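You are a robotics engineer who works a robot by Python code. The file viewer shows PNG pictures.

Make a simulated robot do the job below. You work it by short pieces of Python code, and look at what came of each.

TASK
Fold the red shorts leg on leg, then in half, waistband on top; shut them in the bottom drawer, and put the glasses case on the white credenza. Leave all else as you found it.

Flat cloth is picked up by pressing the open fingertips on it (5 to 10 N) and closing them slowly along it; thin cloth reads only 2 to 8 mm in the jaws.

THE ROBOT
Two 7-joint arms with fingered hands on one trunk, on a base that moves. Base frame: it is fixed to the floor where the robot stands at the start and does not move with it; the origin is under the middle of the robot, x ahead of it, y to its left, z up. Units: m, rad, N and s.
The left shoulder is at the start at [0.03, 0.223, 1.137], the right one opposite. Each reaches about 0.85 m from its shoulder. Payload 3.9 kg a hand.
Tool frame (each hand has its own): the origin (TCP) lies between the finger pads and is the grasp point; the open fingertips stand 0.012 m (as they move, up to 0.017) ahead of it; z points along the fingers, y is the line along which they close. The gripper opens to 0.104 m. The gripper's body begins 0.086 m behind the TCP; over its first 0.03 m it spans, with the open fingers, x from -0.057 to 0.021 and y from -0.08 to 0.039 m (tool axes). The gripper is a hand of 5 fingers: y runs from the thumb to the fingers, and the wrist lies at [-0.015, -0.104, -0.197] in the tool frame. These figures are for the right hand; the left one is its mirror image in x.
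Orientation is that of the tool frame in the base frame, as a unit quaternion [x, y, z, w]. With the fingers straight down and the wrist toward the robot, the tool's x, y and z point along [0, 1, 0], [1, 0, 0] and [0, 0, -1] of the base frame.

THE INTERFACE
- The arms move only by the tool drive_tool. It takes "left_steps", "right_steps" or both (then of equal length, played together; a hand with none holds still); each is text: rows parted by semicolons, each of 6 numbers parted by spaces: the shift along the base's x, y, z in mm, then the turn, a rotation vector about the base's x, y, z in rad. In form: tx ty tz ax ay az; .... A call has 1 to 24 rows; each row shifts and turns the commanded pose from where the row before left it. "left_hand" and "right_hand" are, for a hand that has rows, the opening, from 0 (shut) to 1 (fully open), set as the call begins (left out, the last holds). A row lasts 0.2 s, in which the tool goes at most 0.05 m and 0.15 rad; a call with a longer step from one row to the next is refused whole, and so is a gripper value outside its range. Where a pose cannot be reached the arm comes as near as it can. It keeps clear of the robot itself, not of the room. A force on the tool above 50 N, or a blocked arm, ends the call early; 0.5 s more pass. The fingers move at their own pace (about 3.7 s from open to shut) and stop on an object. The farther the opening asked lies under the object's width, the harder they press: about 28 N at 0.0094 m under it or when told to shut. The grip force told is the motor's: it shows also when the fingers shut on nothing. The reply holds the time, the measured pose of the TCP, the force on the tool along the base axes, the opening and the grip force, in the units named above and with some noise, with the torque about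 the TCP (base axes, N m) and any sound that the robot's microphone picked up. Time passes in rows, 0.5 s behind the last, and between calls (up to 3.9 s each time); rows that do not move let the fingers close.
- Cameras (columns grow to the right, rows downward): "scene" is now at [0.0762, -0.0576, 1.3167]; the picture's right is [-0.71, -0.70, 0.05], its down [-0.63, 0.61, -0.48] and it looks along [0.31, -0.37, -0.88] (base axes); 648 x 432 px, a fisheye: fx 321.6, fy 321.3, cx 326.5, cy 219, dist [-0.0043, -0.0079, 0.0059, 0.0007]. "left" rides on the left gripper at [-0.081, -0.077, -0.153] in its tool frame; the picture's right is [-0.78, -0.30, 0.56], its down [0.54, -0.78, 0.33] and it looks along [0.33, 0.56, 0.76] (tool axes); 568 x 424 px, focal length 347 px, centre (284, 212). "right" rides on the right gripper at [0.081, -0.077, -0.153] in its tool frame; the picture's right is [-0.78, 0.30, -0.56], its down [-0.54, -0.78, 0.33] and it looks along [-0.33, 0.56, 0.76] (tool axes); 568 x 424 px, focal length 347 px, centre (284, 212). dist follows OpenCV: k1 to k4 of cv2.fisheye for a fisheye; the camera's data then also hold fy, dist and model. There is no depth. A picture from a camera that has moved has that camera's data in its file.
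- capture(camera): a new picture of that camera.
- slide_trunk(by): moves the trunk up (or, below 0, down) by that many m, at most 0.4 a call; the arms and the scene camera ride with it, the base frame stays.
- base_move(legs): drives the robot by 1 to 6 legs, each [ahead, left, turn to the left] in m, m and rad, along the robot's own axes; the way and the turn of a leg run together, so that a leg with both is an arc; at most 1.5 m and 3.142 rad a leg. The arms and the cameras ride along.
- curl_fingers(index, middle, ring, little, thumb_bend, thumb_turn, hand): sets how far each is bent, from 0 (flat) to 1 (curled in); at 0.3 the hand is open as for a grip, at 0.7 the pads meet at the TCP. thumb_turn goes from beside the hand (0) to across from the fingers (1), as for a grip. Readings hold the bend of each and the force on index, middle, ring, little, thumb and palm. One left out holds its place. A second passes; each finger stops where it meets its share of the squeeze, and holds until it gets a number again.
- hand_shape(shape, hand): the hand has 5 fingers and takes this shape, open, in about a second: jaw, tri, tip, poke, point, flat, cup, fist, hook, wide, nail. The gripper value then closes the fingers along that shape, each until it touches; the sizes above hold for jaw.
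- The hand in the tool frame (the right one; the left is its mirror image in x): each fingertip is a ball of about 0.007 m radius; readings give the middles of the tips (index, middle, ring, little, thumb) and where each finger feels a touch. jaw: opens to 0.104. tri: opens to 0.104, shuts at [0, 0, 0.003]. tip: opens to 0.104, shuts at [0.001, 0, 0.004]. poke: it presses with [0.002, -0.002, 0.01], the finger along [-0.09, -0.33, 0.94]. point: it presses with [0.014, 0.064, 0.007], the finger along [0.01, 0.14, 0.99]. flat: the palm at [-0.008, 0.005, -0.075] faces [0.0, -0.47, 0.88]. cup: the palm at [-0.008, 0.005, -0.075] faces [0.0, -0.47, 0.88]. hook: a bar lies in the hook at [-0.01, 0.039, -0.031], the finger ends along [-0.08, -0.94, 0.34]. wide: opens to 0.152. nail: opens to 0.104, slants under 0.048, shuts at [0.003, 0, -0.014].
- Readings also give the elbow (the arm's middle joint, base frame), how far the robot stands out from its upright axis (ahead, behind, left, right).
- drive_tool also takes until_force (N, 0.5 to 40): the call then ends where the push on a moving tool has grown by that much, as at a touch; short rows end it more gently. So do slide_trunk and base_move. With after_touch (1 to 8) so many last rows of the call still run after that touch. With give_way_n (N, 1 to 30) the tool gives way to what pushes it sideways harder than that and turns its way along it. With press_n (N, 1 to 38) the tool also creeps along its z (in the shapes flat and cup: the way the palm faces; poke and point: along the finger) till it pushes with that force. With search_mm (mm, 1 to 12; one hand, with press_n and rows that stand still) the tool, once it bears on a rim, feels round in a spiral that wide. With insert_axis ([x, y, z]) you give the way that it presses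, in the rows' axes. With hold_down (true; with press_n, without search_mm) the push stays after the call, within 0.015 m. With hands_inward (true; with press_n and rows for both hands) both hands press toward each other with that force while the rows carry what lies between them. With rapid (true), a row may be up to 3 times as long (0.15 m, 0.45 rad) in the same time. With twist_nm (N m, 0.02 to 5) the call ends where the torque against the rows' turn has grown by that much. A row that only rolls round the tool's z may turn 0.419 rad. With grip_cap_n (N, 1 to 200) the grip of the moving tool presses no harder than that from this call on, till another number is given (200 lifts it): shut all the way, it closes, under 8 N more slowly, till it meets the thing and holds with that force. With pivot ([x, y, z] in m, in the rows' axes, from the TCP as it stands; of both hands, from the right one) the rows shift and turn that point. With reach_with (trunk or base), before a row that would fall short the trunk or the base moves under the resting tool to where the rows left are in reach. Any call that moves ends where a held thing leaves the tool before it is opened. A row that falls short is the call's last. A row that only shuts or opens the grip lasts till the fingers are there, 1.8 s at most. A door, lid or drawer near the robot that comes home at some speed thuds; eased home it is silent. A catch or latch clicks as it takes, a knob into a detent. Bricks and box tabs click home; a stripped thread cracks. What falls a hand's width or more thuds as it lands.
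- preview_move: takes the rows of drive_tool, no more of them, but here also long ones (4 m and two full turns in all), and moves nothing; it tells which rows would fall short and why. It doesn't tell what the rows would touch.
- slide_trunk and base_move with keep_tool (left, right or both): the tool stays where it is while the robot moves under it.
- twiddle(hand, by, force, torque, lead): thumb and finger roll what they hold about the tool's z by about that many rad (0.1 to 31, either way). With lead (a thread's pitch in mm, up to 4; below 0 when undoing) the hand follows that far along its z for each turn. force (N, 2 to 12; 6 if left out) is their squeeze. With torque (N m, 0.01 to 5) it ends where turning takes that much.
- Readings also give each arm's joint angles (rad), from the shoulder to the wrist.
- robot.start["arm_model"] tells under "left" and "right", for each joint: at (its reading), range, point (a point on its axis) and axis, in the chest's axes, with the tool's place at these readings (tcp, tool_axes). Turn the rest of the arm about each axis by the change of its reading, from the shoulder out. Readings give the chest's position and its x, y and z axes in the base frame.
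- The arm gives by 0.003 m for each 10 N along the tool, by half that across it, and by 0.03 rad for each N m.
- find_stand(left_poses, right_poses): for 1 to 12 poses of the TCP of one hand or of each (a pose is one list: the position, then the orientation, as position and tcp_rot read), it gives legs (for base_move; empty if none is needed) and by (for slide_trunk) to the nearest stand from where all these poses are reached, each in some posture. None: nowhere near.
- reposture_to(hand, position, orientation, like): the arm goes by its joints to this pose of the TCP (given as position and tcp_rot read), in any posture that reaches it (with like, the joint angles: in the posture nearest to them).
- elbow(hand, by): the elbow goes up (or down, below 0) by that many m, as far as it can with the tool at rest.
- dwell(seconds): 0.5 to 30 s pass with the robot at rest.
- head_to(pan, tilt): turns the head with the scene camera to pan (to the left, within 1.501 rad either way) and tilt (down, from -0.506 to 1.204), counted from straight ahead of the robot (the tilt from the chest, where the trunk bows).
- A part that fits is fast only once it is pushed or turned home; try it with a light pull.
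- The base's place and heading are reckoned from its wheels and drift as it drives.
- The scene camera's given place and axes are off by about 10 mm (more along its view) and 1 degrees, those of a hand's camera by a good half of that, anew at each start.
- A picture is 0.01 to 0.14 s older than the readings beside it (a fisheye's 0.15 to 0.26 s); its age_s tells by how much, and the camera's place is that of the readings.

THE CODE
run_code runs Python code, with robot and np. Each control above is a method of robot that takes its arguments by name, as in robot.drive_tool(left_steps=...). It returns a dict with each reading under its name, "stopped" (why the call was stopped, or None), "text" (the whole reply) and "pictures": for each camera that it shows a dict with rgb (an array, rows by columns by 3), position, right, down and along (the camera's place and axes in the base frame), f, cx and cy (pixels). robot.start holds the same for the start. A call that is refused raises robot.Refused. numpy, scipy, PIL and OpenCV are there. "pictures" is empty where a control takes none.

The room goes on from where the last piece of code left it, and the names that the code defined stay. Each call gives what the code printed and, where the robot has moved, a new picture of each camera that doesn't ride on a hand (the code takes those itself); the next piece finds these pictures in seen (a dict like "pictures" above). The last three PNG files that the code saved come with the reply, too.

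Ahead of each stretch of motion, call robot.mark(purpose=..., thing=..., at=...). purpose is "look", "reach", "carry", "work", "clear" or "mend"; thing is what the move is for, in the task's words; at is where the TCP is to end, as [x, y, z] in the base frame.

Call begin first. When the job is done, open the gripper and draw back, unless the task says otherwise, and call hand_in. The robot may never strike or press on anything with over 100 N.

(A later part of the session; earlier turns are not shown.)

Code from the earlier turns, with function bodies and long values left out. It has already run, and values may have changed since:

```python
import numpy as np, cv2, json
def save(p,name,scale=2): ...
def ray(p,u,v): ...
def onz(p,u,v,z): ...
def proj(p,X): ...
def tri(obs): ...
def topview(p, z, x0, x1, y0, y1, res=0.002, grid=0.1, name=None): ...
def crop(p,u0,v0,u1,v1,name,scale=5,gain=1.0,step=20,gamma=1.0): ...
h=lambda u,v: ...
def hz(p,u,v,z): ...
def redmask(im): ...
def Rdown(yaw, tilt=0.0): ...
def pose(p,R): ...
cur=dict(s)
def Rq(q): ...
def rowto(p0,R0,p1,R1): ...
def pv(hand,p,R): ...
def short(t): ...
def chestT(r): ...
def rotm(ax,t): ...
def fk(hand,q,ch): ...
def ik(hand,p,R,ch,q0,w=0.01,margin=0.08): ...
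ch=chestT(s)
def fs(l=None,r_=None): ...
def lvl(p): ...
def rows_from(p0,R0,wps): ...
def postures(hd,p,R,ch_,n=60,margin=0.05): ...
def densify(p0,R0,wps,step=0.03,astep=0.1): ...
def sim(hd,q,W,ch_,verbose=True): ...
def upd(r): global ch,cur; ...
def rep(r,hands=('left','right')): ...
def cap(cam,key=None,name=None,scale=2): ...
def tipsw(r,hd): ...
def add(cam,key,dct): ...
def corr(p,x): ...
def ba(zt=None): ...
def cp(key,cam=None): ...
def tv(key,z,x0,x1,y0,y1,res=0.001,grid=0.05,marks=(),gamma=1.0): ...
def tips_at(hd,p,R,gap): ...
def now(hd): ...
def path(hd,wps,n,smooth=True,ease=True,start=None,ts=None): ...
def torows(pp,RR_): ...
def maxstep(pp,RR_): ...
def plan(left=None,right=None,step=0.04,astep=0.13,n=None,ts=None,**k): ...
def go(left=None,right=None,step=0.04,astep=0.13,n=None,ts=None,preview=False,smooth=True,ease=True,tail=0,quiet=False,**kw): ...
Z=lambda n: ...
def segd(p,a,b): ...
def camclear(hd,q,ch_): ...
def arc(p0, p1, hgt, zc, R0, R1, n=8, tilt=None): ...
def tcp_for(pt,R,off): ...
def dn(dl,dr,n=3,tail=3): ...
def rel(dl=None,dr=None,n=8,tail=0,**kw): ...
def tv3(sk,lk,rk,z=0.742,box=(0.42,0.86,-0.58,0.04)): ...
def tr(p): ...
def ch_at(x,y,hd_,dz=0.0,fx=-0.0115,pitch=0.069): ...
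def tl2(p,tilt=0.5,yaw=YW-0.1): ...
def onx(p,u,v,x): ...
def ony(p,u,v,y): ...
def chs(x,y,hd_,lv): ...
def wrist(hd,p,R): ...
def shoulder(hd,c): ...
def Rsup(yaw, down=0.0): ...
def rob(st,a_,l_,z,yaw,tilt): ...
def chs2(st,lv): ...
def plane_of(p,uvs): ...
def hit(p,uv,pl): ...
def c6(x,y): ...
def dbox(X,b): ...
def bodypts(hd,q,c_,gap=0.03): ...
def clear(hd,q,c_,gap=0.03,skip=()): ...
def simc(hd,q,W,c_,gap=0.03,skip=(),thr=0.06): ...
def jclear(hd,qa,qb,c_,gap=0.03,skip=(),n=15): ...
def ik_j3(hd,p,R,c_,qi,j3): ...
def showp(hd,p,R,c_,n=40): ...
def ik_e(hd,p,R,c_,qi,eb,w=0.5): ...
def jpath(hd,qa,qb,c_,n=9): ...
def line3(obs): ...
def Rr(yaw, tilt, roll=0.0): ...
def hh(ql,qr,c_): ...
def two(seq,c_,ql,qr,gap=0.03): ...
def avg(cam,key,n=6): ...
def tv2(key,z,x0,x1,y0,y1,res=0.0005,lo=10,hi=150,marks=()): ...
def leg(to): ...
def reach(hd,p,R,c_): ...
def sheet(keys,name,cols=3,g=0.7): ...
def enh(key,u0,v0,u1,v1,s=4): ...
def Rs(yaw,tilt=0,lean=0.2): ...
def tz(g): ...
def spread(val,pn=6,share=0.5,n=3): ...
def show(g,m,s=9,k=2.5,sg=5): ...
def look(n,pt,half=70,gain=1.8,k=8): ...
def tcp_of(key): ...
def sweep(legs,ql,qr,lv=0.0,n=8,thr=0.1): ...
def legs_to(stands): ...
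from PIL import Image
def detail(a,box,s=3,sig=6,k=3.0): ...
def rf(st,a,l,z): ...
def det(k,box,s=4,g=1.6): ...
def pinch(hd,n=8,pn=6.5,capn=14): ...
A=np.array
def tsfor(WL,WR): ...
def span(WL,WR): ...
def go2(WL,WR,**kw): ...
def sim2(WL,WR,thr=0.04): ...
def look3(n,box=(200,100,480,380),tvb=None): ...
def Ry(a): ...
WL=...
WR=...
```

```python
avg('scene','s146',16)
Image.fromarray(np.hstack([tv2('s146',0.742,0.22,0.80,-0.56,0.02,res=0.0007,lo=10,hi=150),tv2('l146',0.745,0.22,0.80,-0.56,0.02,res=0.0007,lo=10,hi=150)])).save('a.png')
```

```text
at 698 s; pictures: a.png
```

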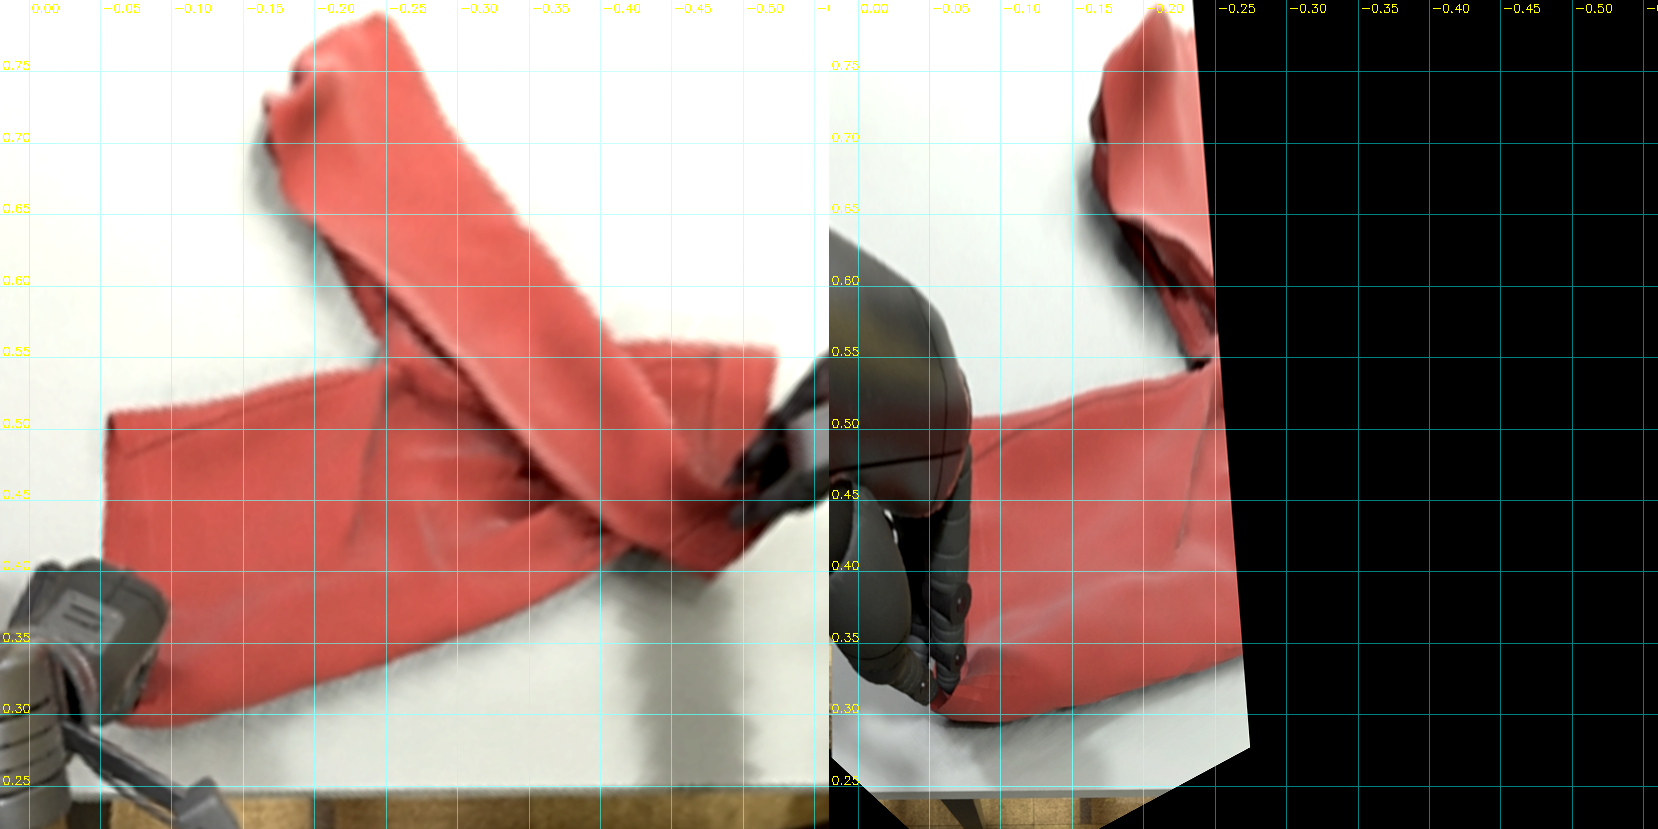

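```python
WL=[(A([0.285,-0.052,0.825]),Rdown(-0.45,-0.15))]
WR=[(A([0.405,-0.475,0.825]),Rdown(-0.12,-0.2))]
sim2(WL,WR)
r=go2(WL,WR,step=0.015)
look3(147,(200,120,480,380))
Image.fromarray(np.hstack([tv2('s147',0.742,0.22,0.80,-0.56,0.02,res=0.0007,lo=10,hi=150),tv2('l147',0.742,0.22,0.80,-0.56,0.02,res=0.0007,lo=10,hi=150)])).save('b.png')
```

```text
span 0.43 0.44 0.44
 L
    [ 0.285 -0.052  0.825] [ 0.8   0.41 -1.27  2.41  0.41 -1.98  1.32] err 0.0 elb [0.33 0.25 0.91] {}
 R
    [ 0.405 -0.475  0.825] [ 0.8   0.91 -0.65  1.64  0.97 -1.34  0.28] err 0.0 elb [ 0.04 -0.51  0.99] {}
span 0.43 0.44 0.44
t 699.5 stopped None {"left joints allow a turn about the tool's z of": [4.712, 0.0], "right joints allow a turn about the tool's z of": [2.793, -1.92], 'stops so far': '2, the hardest at 69 N'}
left p [0.2843, -0.0524, 0.8244] q [0.845, 0.53, -0.039, -0.064] F [0.6, -0.2, -0.7] gap 0.0 grip 13.7 ff [0.0, 0.0, 0.1, 0.0, 0.0, 0.0]
     j [0.792, 0.419, -1.262, 2.421, 0.401, -1.977, 1.319] elbow [0.325, 0.25, 0.908]
right p [0.4052, -0.4752, 0.8248] q [0.743, 0.662, -0.067, -0.072] F [0.3, 1.3, -1.2] gap 0.0 grip 13.8 ff [0.0, 0.0, 0.1, 0.1, 0.0, 0.0]
     j [0.798, 0.906, -0.653, 1.644, 0.969, -1.347, 0.284] elbow [0.044, -0.514, 0.987]
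base [0.0014, -0.0113, -0.284] chest [-0.0074, -0.007, 1.1369] trunk [-0.252, 0.139] out [0.58, 0.39, 0.41, 0.55]
at 700 s; pictures: scene, a.png, c.png, b.png
```

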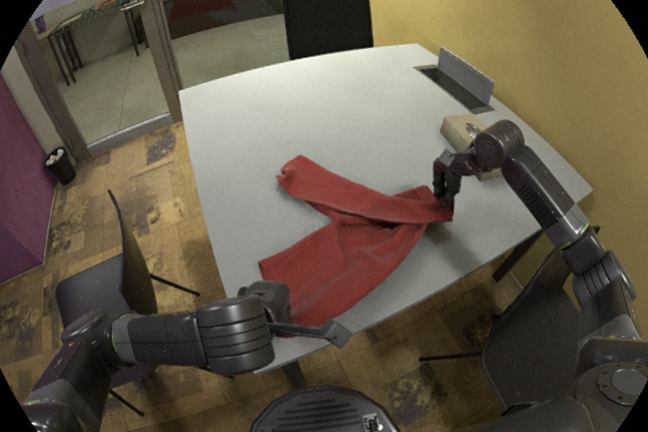

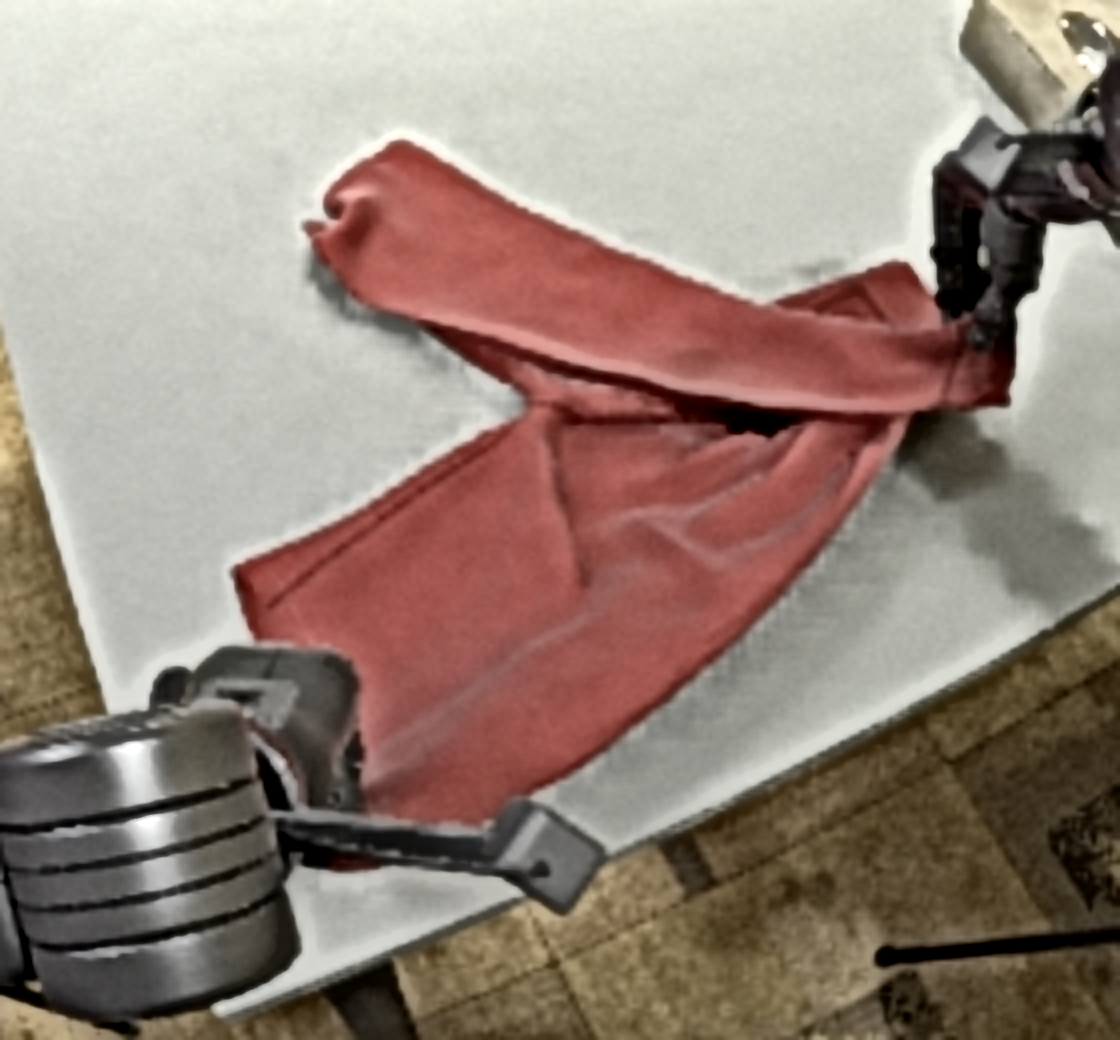

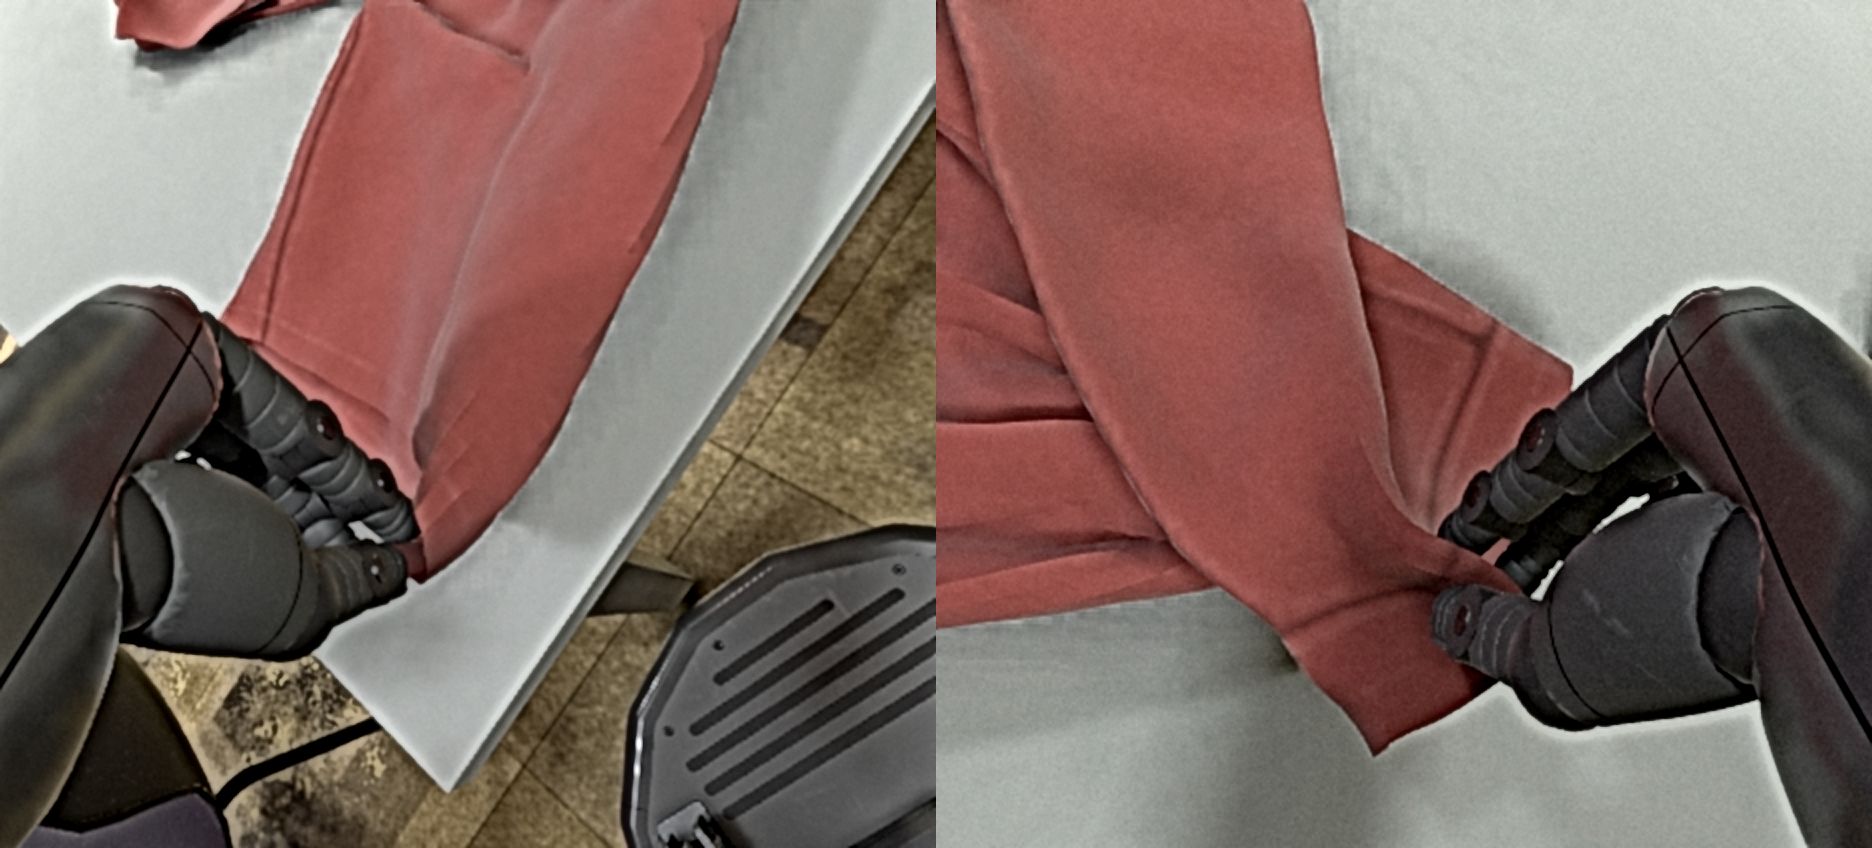

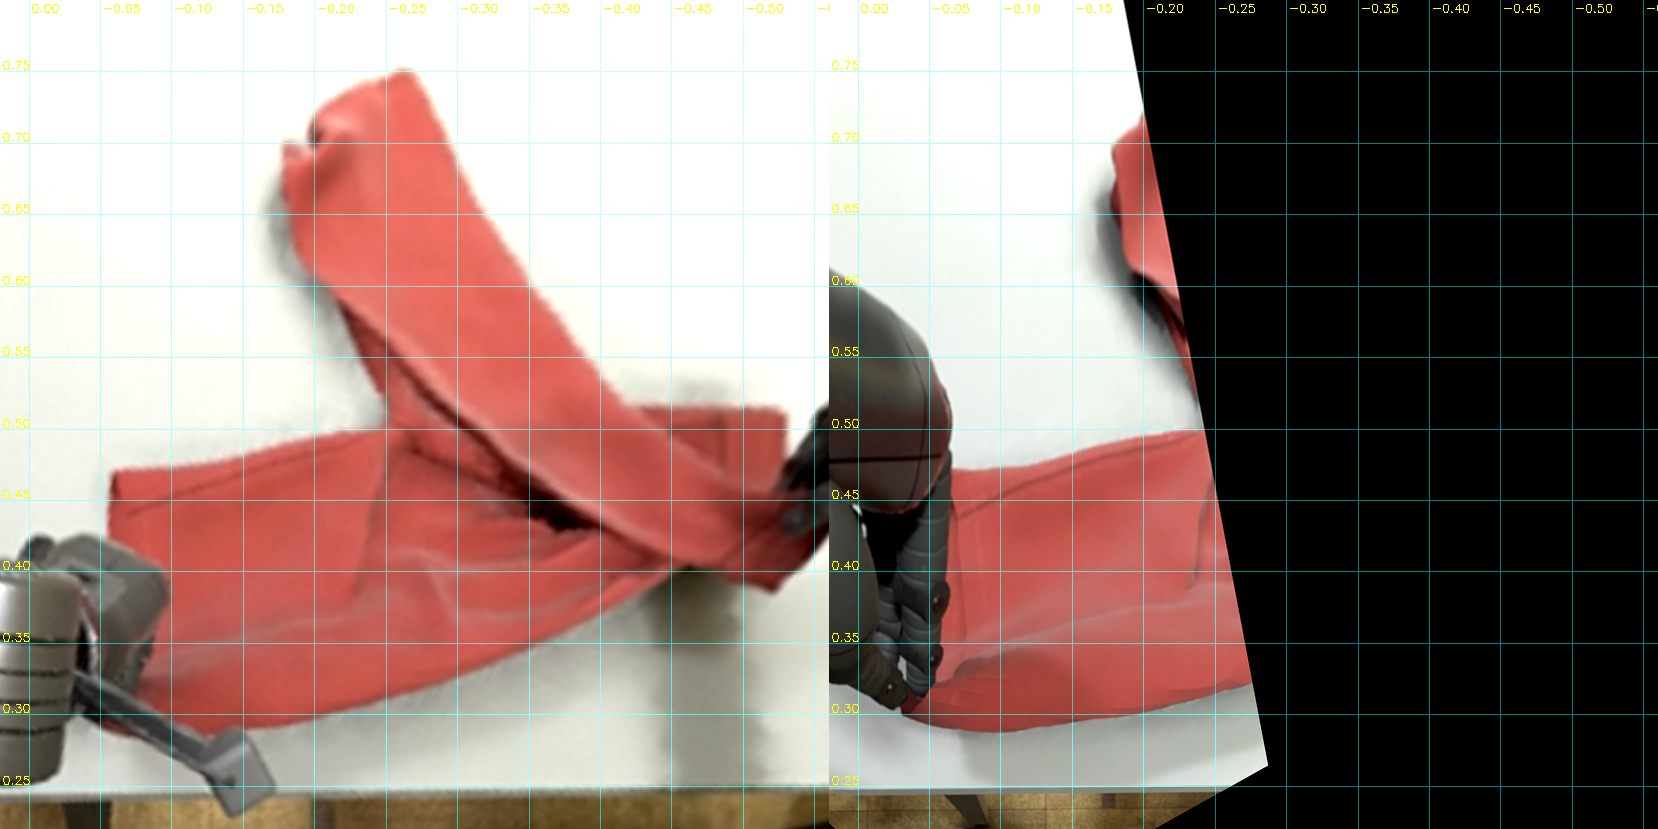

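```python
WL=[(A([0.258,-0.056,0.795]),Rdown(-0.65,-0.12)),(A([0.252,-0.057,0.775]),Rdown(-0.7,-0.08)),(A([0.252,-0.057,0.750]),Rdown(-0.7,0.0))]
WR=[(A([0.372,-0.478,0.795]),Rdown(-0.1,-0.22)),(A([0.362,-0.48,0.775]),Rdown(-0.1,-0.18)),(A([0.36,-0.481,0.755]),Rdown(-0.1,-0.05))]
sim2(WL,WR)
go(WL,WR,ts=tsfor(WL,WR),preview=True)
```

```text
span 0.437 0.44 0.438
 L
    [ 0.258 -0.056  0.795] [ 0.76  0.46 -1.4   2.43  0.3  -1.81  1.22] err 0.0 elb [0.32 0.27 0.9 ] {}
    [ 0.252 -0.057  0.775] [ 0.73  0.5  -1.48  2.41  0.2  -1.71  1.2 ] err 0.0 elb [0.31 0.28 0.9 ] {'table': (0.034, 'hand')}
    [ 0.252 -0.057  0.75 ] [ 0.68  0.54 -1.56  2.38  0.01 -1.59  1.23] err 0.0 elb [0.3 0.3 0.9] {'table': (0.01, 'hand')}
 R
    [ 0.372 -0.478  0.795] [ 0.68  0.98 -0.64  1.7   0.99 -1.27  0.28] err 0.0 elb [ 0.01 -0.52  0.99] {}
    [ 0.362 -0.48   0.775] [ 0.59  1.02 -0.63  1.73  0.97 -1.16  0.29] err 0.0 elb [-0.01 -0.52  0.99] {'table': (0.034, 'hand')}
    [ 0.36  -0.481  0.755] [ 0.45  1.06 -0.6   1.77  0.89 -0.94  0.34] err 0.0 elb [-0.04 -0.52  0.98] {'table': (0.015, 'hand')}
4 rows: ['every row is in reach']
at 700 s; pictures: scene
```

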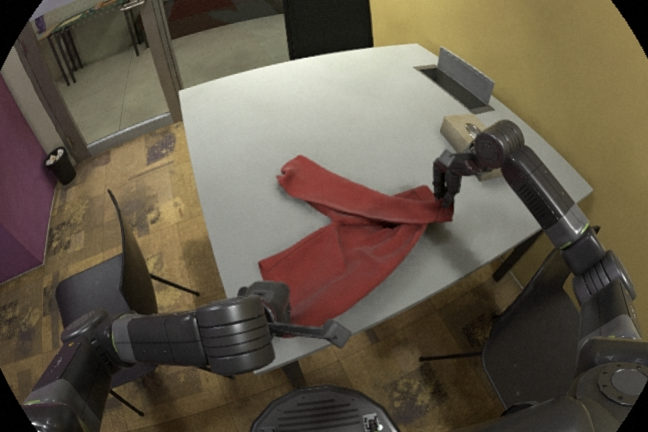

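```python
robot.mark(purpose='work',thing='red shorts',at=[0.252,-0.057,0.75])
r=go2(WL,WR,step=0.012)
look3(148,(200,120,480,380))
Image.fromarray(np.hstack([tv2('s148',0.742,0.18,0.78,-0.56,0.02,res=0.0007,lo=10,hi=150),tv2('l148',0.742,0.18,0.78,-0.56,0.02,res=0.0007,lo=10,hi=150)])).save('b.png')
```

```text
span 0.437 0.44 0.438
t 703.6 stopped None {"left joints allow a turn about the tool's z of": [5.061, -0.524], "right joints allow a turn about the tool's z of": [1.571, -2.967], 'stops so far': '2, the hardest at 69 N'}
left p [0.2525, -0.0568, 0.75] q [0.907, 0.422, -0.003, -0.002] F [0.2, 0.3, 0.2] gap 0.0 grip 13.5 ff [0.0, 0.0, 0.0, 0.0, 0.0, 0.0]
     j [0.674, 0.553, -1.545, 2.386, 0.023, -1.585, 1.216] elbow [0.295, 0.3, 0.897]
right p [0.3596, -0.4815, 0.756] q [0.742, 0.67, -0.018, -0.02] F [0.4, 1.5, 0.4] gap 0.0 grip 13.7 ff [0.1, 0.0, 0.0, 0.1, 0.1, 0.0]
     j [0.456, 1.056, -0.592, 1.775, 0.885, -0.963, 0.342] elbow [-0.035, -0.521, 0.982]
base [0.0014, -0.0113, -0.284] chest [-0.008, -0.0066, 1.1369] trunk [-0.252, 0.139] out [0.53, 0.39, 0.44, 0.58]
at 704 s; pictures: scene, a.png, c.png, b.png
```

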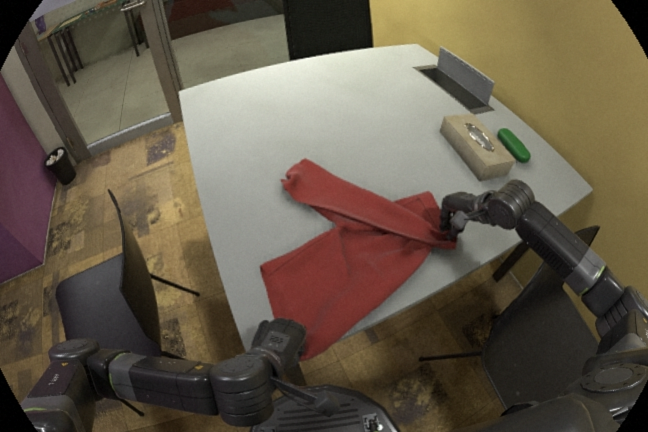

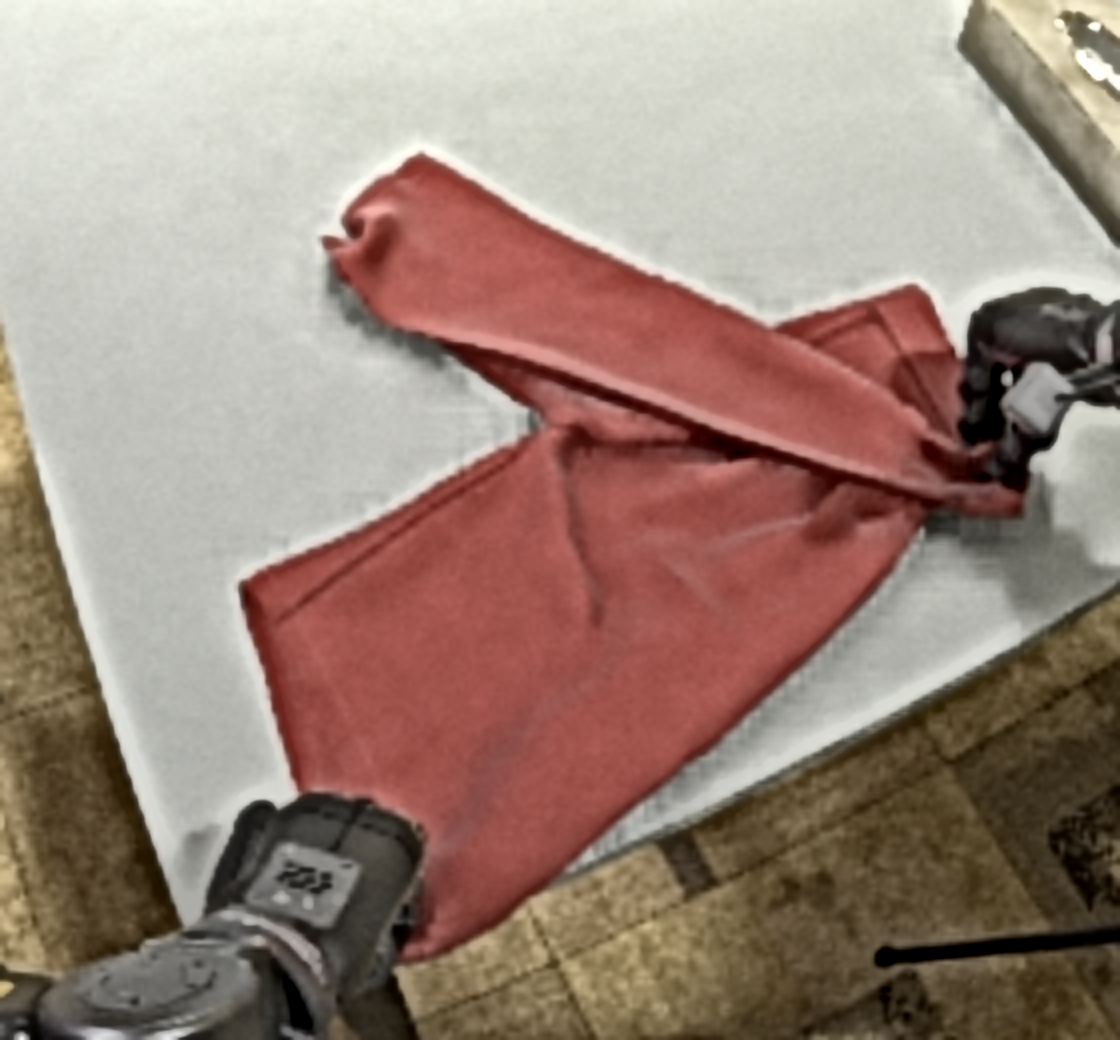

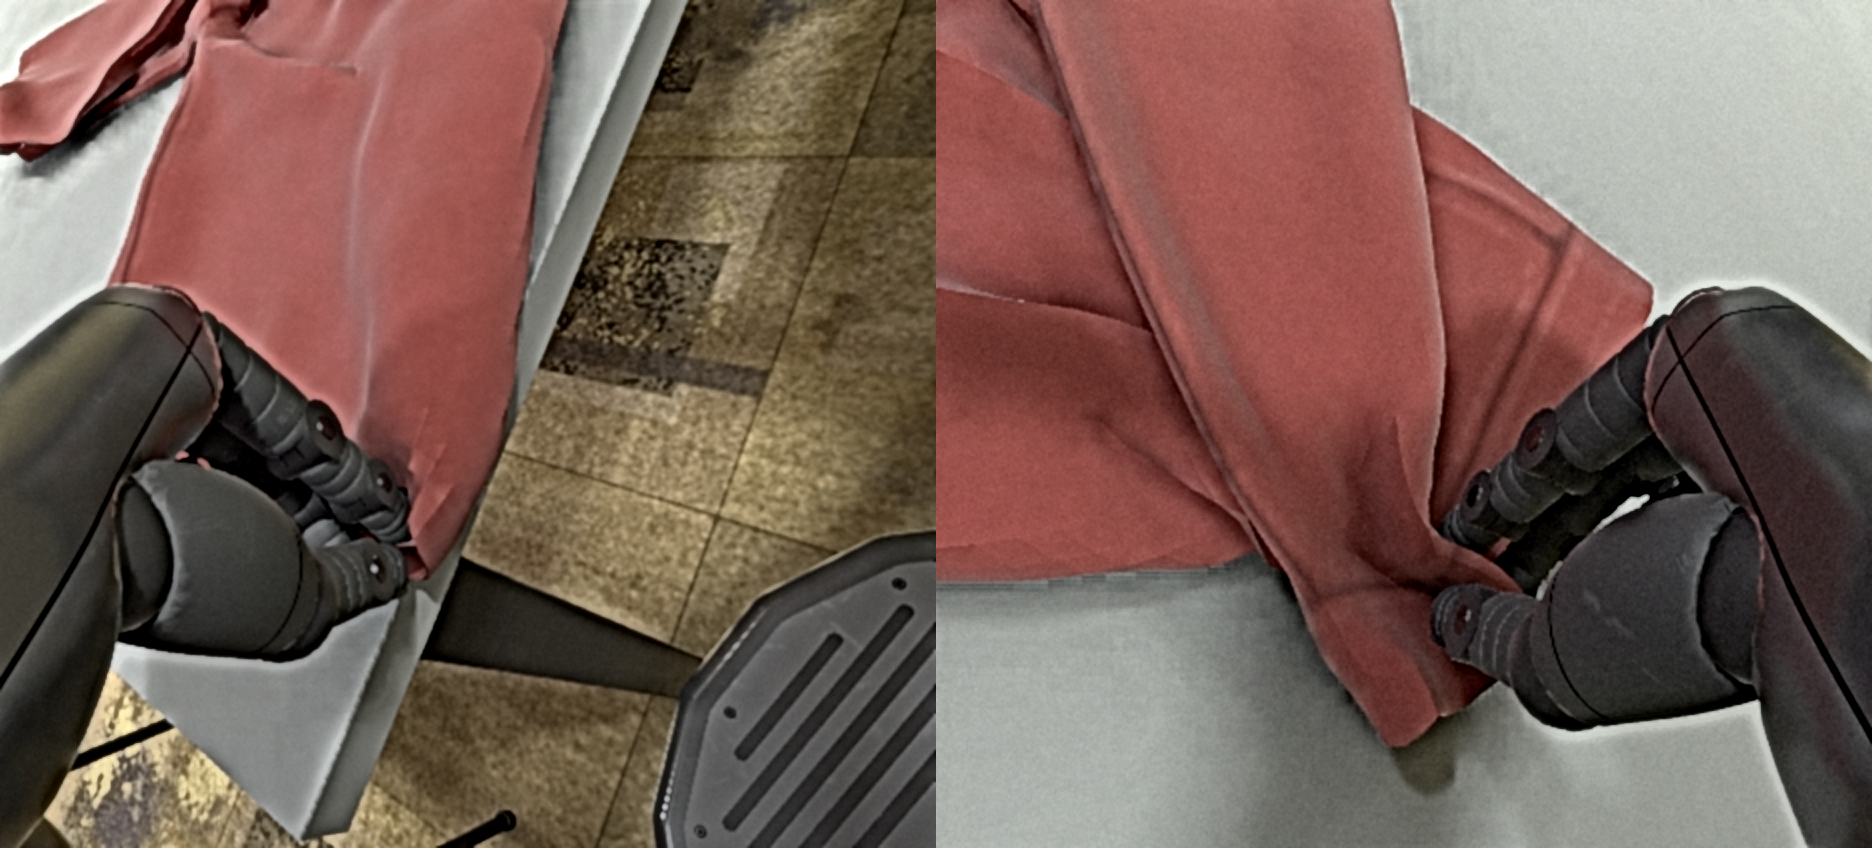

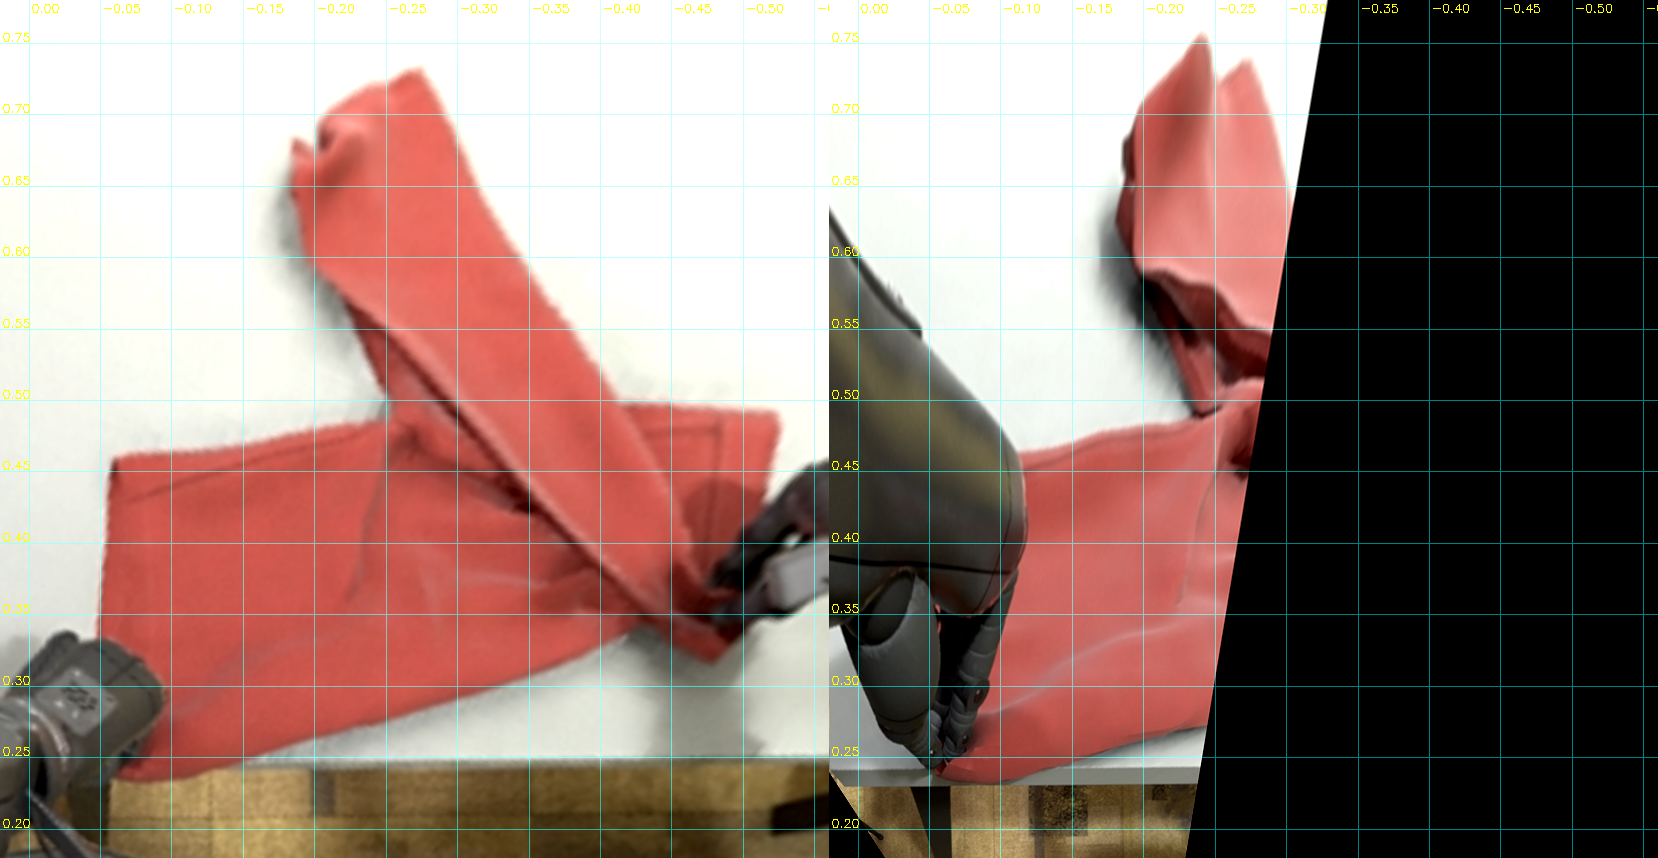

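```python
robot.mark(purpose='clear',thing='red shorts',at=[0.36,-0.01,0.82])
r=rel([0,0,0],None,n=2,left_hand=0.2)
WL=[(A([0.252,-0.035,0.76]),Rdown(-0.75,0.0)),(A([0.29,-0.015,0.80]),Rdown(-1.1,0.1)),(A([0.385,-0.01,0.82]),Rdown(-1.45,0.15))]
simc('left',A(cur['left_joint angles']),WL,ch)
r=go(WL,step=0.025,left_hand=0.33)
avg('left','l149',10); avg('scene','s149',10)
Image.fromarray(det('l149',(168,0,568,424),3,1.5)).save('c.png')
Image.fromarray(np.hstack([tv2('s149',0.742,0.18,0.78,-0.56,0.02,res=0.0007,lo=10,hi=150),tv2('l149',0.742,0.18,0.78,-0.56,0.02,res=0.0007,lo=10,hi=150)])).save('b.png')
```

```text
t 704.8 stopped None {'left_mean force': [0.15, 0.4, 0.14], 'right_mean force': [0.24, 1.4, 0.44], "left joints allow a turn about the tool's z of": [5.061, -0.524], 'stops so far': '2, the hardest at 69 N'}
left p [0.2527, -0.0567, 0.75] q [0.907, 0.421, -0.002, -0.001] F [0.1, 0.5, 0.1] gap 0.0214 grip 0.1 ff [0.0, 0.1, 0.0, 0.1, 0.0, 0.0]
     j [0.674, 0.555, -1.545, 2.386, 0.023, -1.583, 1.216] elbow [0.295, 0.3, 0.897]
base [0.0014, -0.0113, -0.284] chest [-0.008, -0.0066, 1.1369] trunk [-0.252, 0.139] out [0.53, 0.39, 0.44, 0.58]
    [ 0.252 -0.035  0.76 ] [ 0.69  0.64 -1.55  2.45  0.04 -1.55  1.18] err 0.0 elb [0.3  0.32 0.91] {'table': (0.02, 'hand'), 'tleg': (0.058, 'hand')}
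    [ 0.29  -0.015  0.8  ] [ 0.84  0.93 -1.45  2.48  0.36 -1.05  0.81] err 0.008 elb [0.31 0.4  0.98] {'table': (0.029, 'hand')}
    [ 0.385 -0.01   0.82 ] [ 1.16  1.05 -1.51  2.17  1.19 -0.63 -0.03] err 0.0 elb [0.33 0.42 1.05] {}
t 706.0 stopped None {'left hand out of reach, approached as far as the arm can': 'row 4 (row 4: joint 4 at its end (1 is at the shoulder); short by 0.017 m and 0.087 rad)', "left joints allow a turn about the tool's z of": [5.236, -0.698], 'stops so far': '2, the hardest at 69 N'}
left p [0.2592, -0.0259, 0.7742] q [0.939, 0.344, 0.005, 0.019] F [-0.1, -0.1, -0.1] gap 0.0338 grip 0.0 ff [0.0, 0.0, 0.1, 0.0, 0.1, 0.1]
     j [0.731, 0.752, -1.545, 2.512, 0.082, -1.4, 1.096] elbow [0.302, 0.354, 0.935]
base [0.0014, -0.0113, -0.284] chest [-0.0079, -0.0064, 1.1369] trunk [-0.252, 0.139] out [0.53, 0.39, 0.5, 0.58]
at 706 s; pictures: scene, c.png, b.png
```

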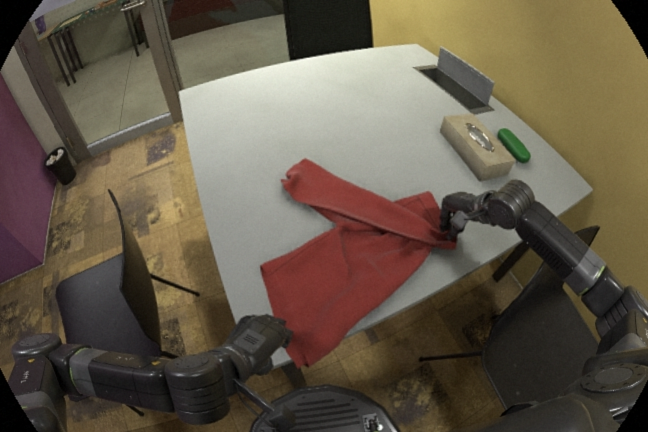

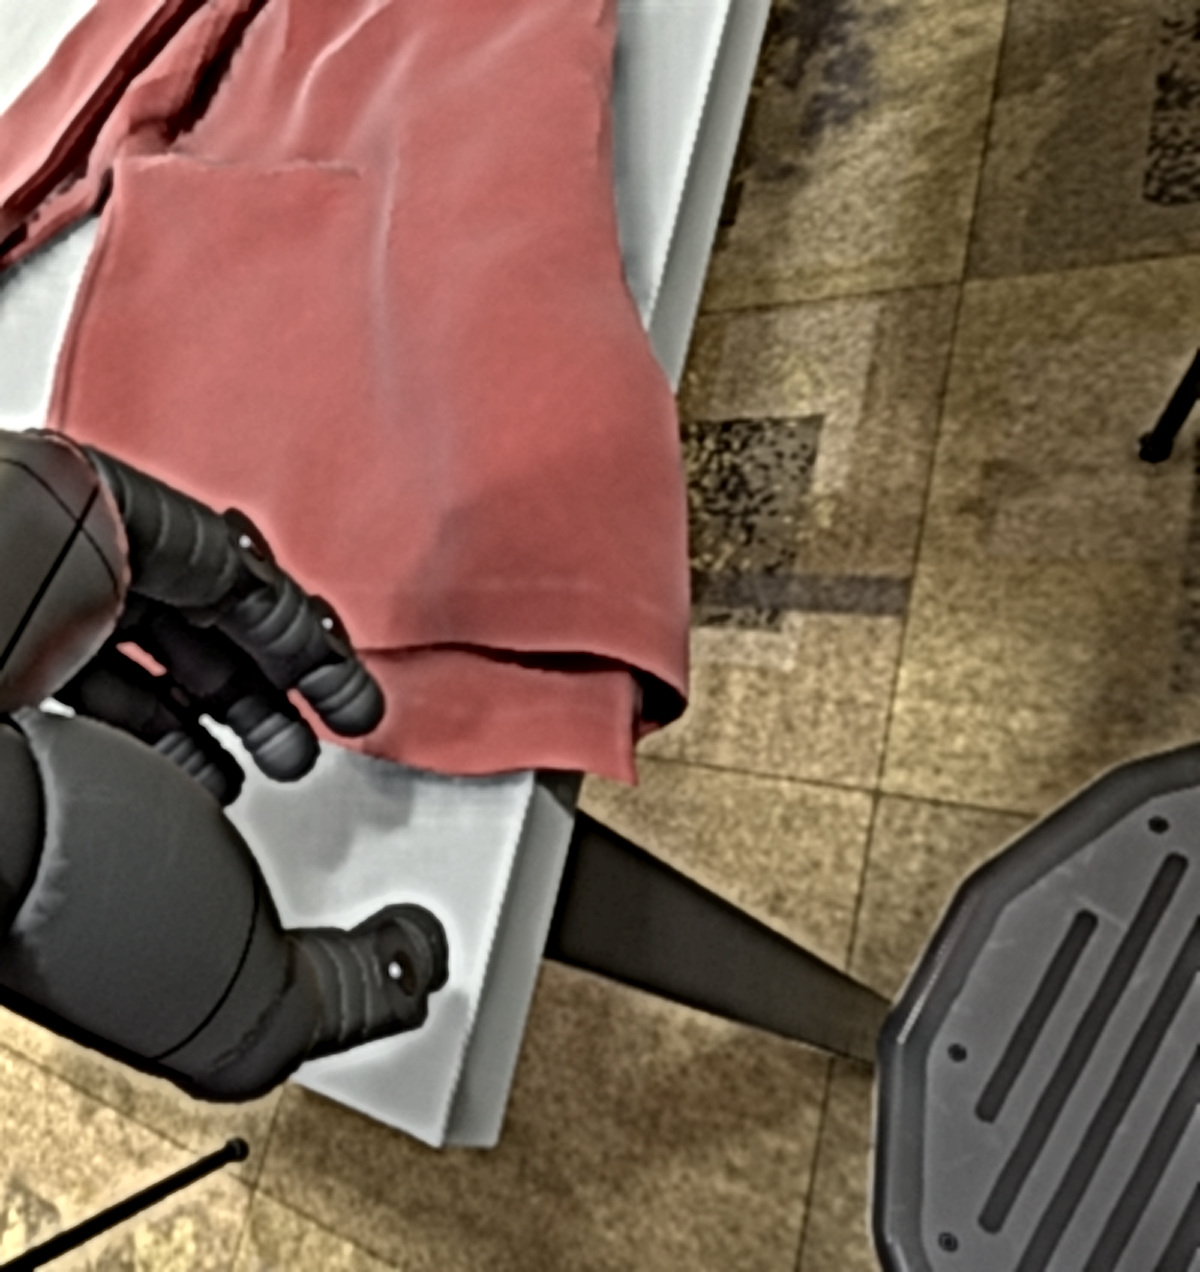

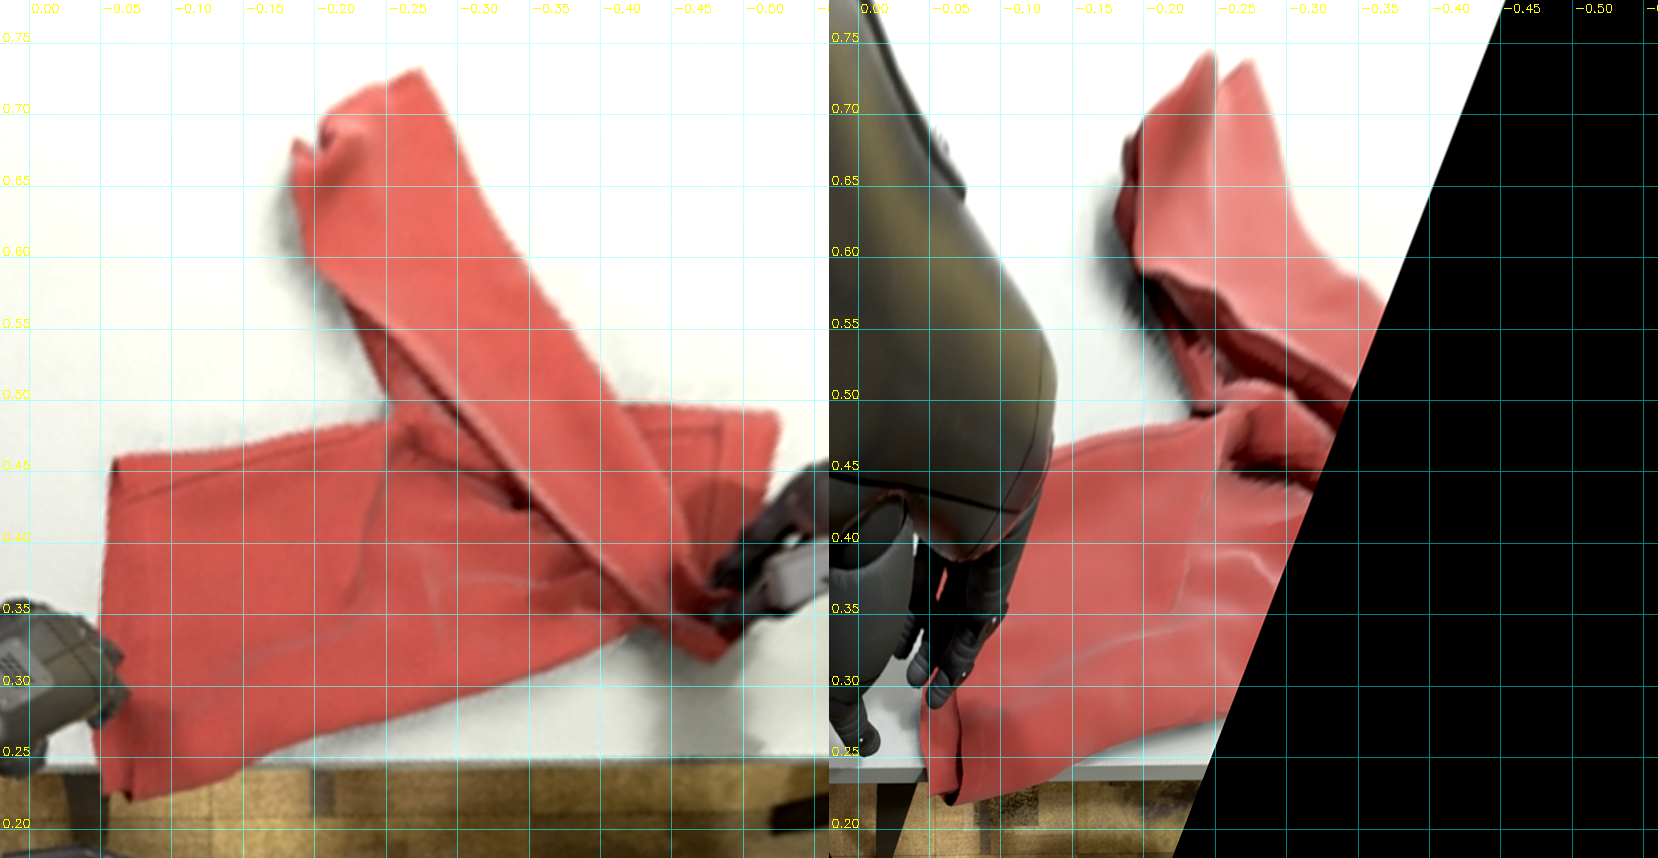

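```python
WL=[(A([0.29,-0.08,0.79]),Rdown(-0.8,0.03)),(A([0.34,-0.2,0.79]),Rdown(-0.6,0.0)),(A([0.348,-0.235,0.758]),Rdown(-0.55,0.0))]
simc('left',A(cur['left_joint angles']),WL,ch)
robot.mark(purpose='mend',thing='red shorts',at=[0.348,-0.235,0.745])
r=go(WL,step=0.03,left_hand=0.3)
r=rel([0,0,-16],None,n=4,until_force=3)
avg('left','l150',6); avg('right','r150',6)
Image.fromarray(np.hstack([det('l150',(168,0,568,424),2,1.4),det('r150',(0,0,400,424),2,1.4)])).save('c.png')
```

```text
[ 0.29 -0.08  0.79] [ 0.82  0.54 -1.45  2.37  0.22 -1.53  1.11] err 0.0 elb [0.33 0.29 0.92] {'table': (0.039, 'hand')}
    [ 0.34 -0.2   0.79] [ 0.9   0.14 -1.37  1.91  0.27 -1.62  1.17] err 0.0 elb [0.34 0.16 0.92] {'table': (0.049, 'hand'), 'backL': (0.052, 'upper')}
    [ 0.348 -0.235  0.758] [ 0.88  0.05 -1.4   1.71  0.21 -1.54  1.21] err 0.0 elb [0.32 0.13 0.91] {'table': (0.018, 'hand'), 'backL': (0.055, 'upper')}
t 709.2 stopped None {"left joints allow a turn about the tool's z of": [2.967, -1.396], 'stops so far': '2, the hardest at 69 N'}
left p [0.3475, -0.234, 0.7572] q [0.873, 0.487, 0.0, -0.001] F [-0.1, 0.5, 0.0] gap 0.0329 grip 0.1 ff [0.1, 0.0, 0.0, 0.0, 0.1, 0.1]
     j [0.885, 0.059, -1.401, 1.731, 0.216, -1.543, 1.21] elbow [0.324, 0.129, 0.911]
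base [0.0014, -0.0113, -0.284] chest [-0.0075, -0.0079, 1.1366] trunk [-0.252, 0.139] out [0.53, 0.39, 0.28, 0.58]
t 710.8 stopped stopped in row 4 (left hand): the force on the tool changed by as much as was asked; the commanded pose now lies on the row's line, as far along as the tool got {"left joints allow a turn about the tool's z of": [2.793, -0.873], 'stops so far': '2, the hardest at 69 N', 'stopped in row 4 (left hand)': "the force on the tool changed by as much as was asked; the commanded pose now lies on the row's line, as far along as the tool got"}
left p [0.3472, -0.2344, 0.745] q [0.873, 0.487, 0.0, -0.001] F [-0.3, 0.3, 2.7] gap 0.0295 grip 0.2 ff [0.1, 0.0, 0.1, 0.0, 0.0, 0.0]
     j [0.867, 0.059, -1.41, 1.705, 0.199, -1.515, 1.211] elbow [0.321, 0.131, 0.907]
base [0.0014, -0.0113, -0.284] chest [-0.0078, -0.0077, 1.1366] trunk [-0.252, 0.14] out [0.53, 0.39, 0.28, 0.58]
at 711 s; pictures: scene, c.png
```

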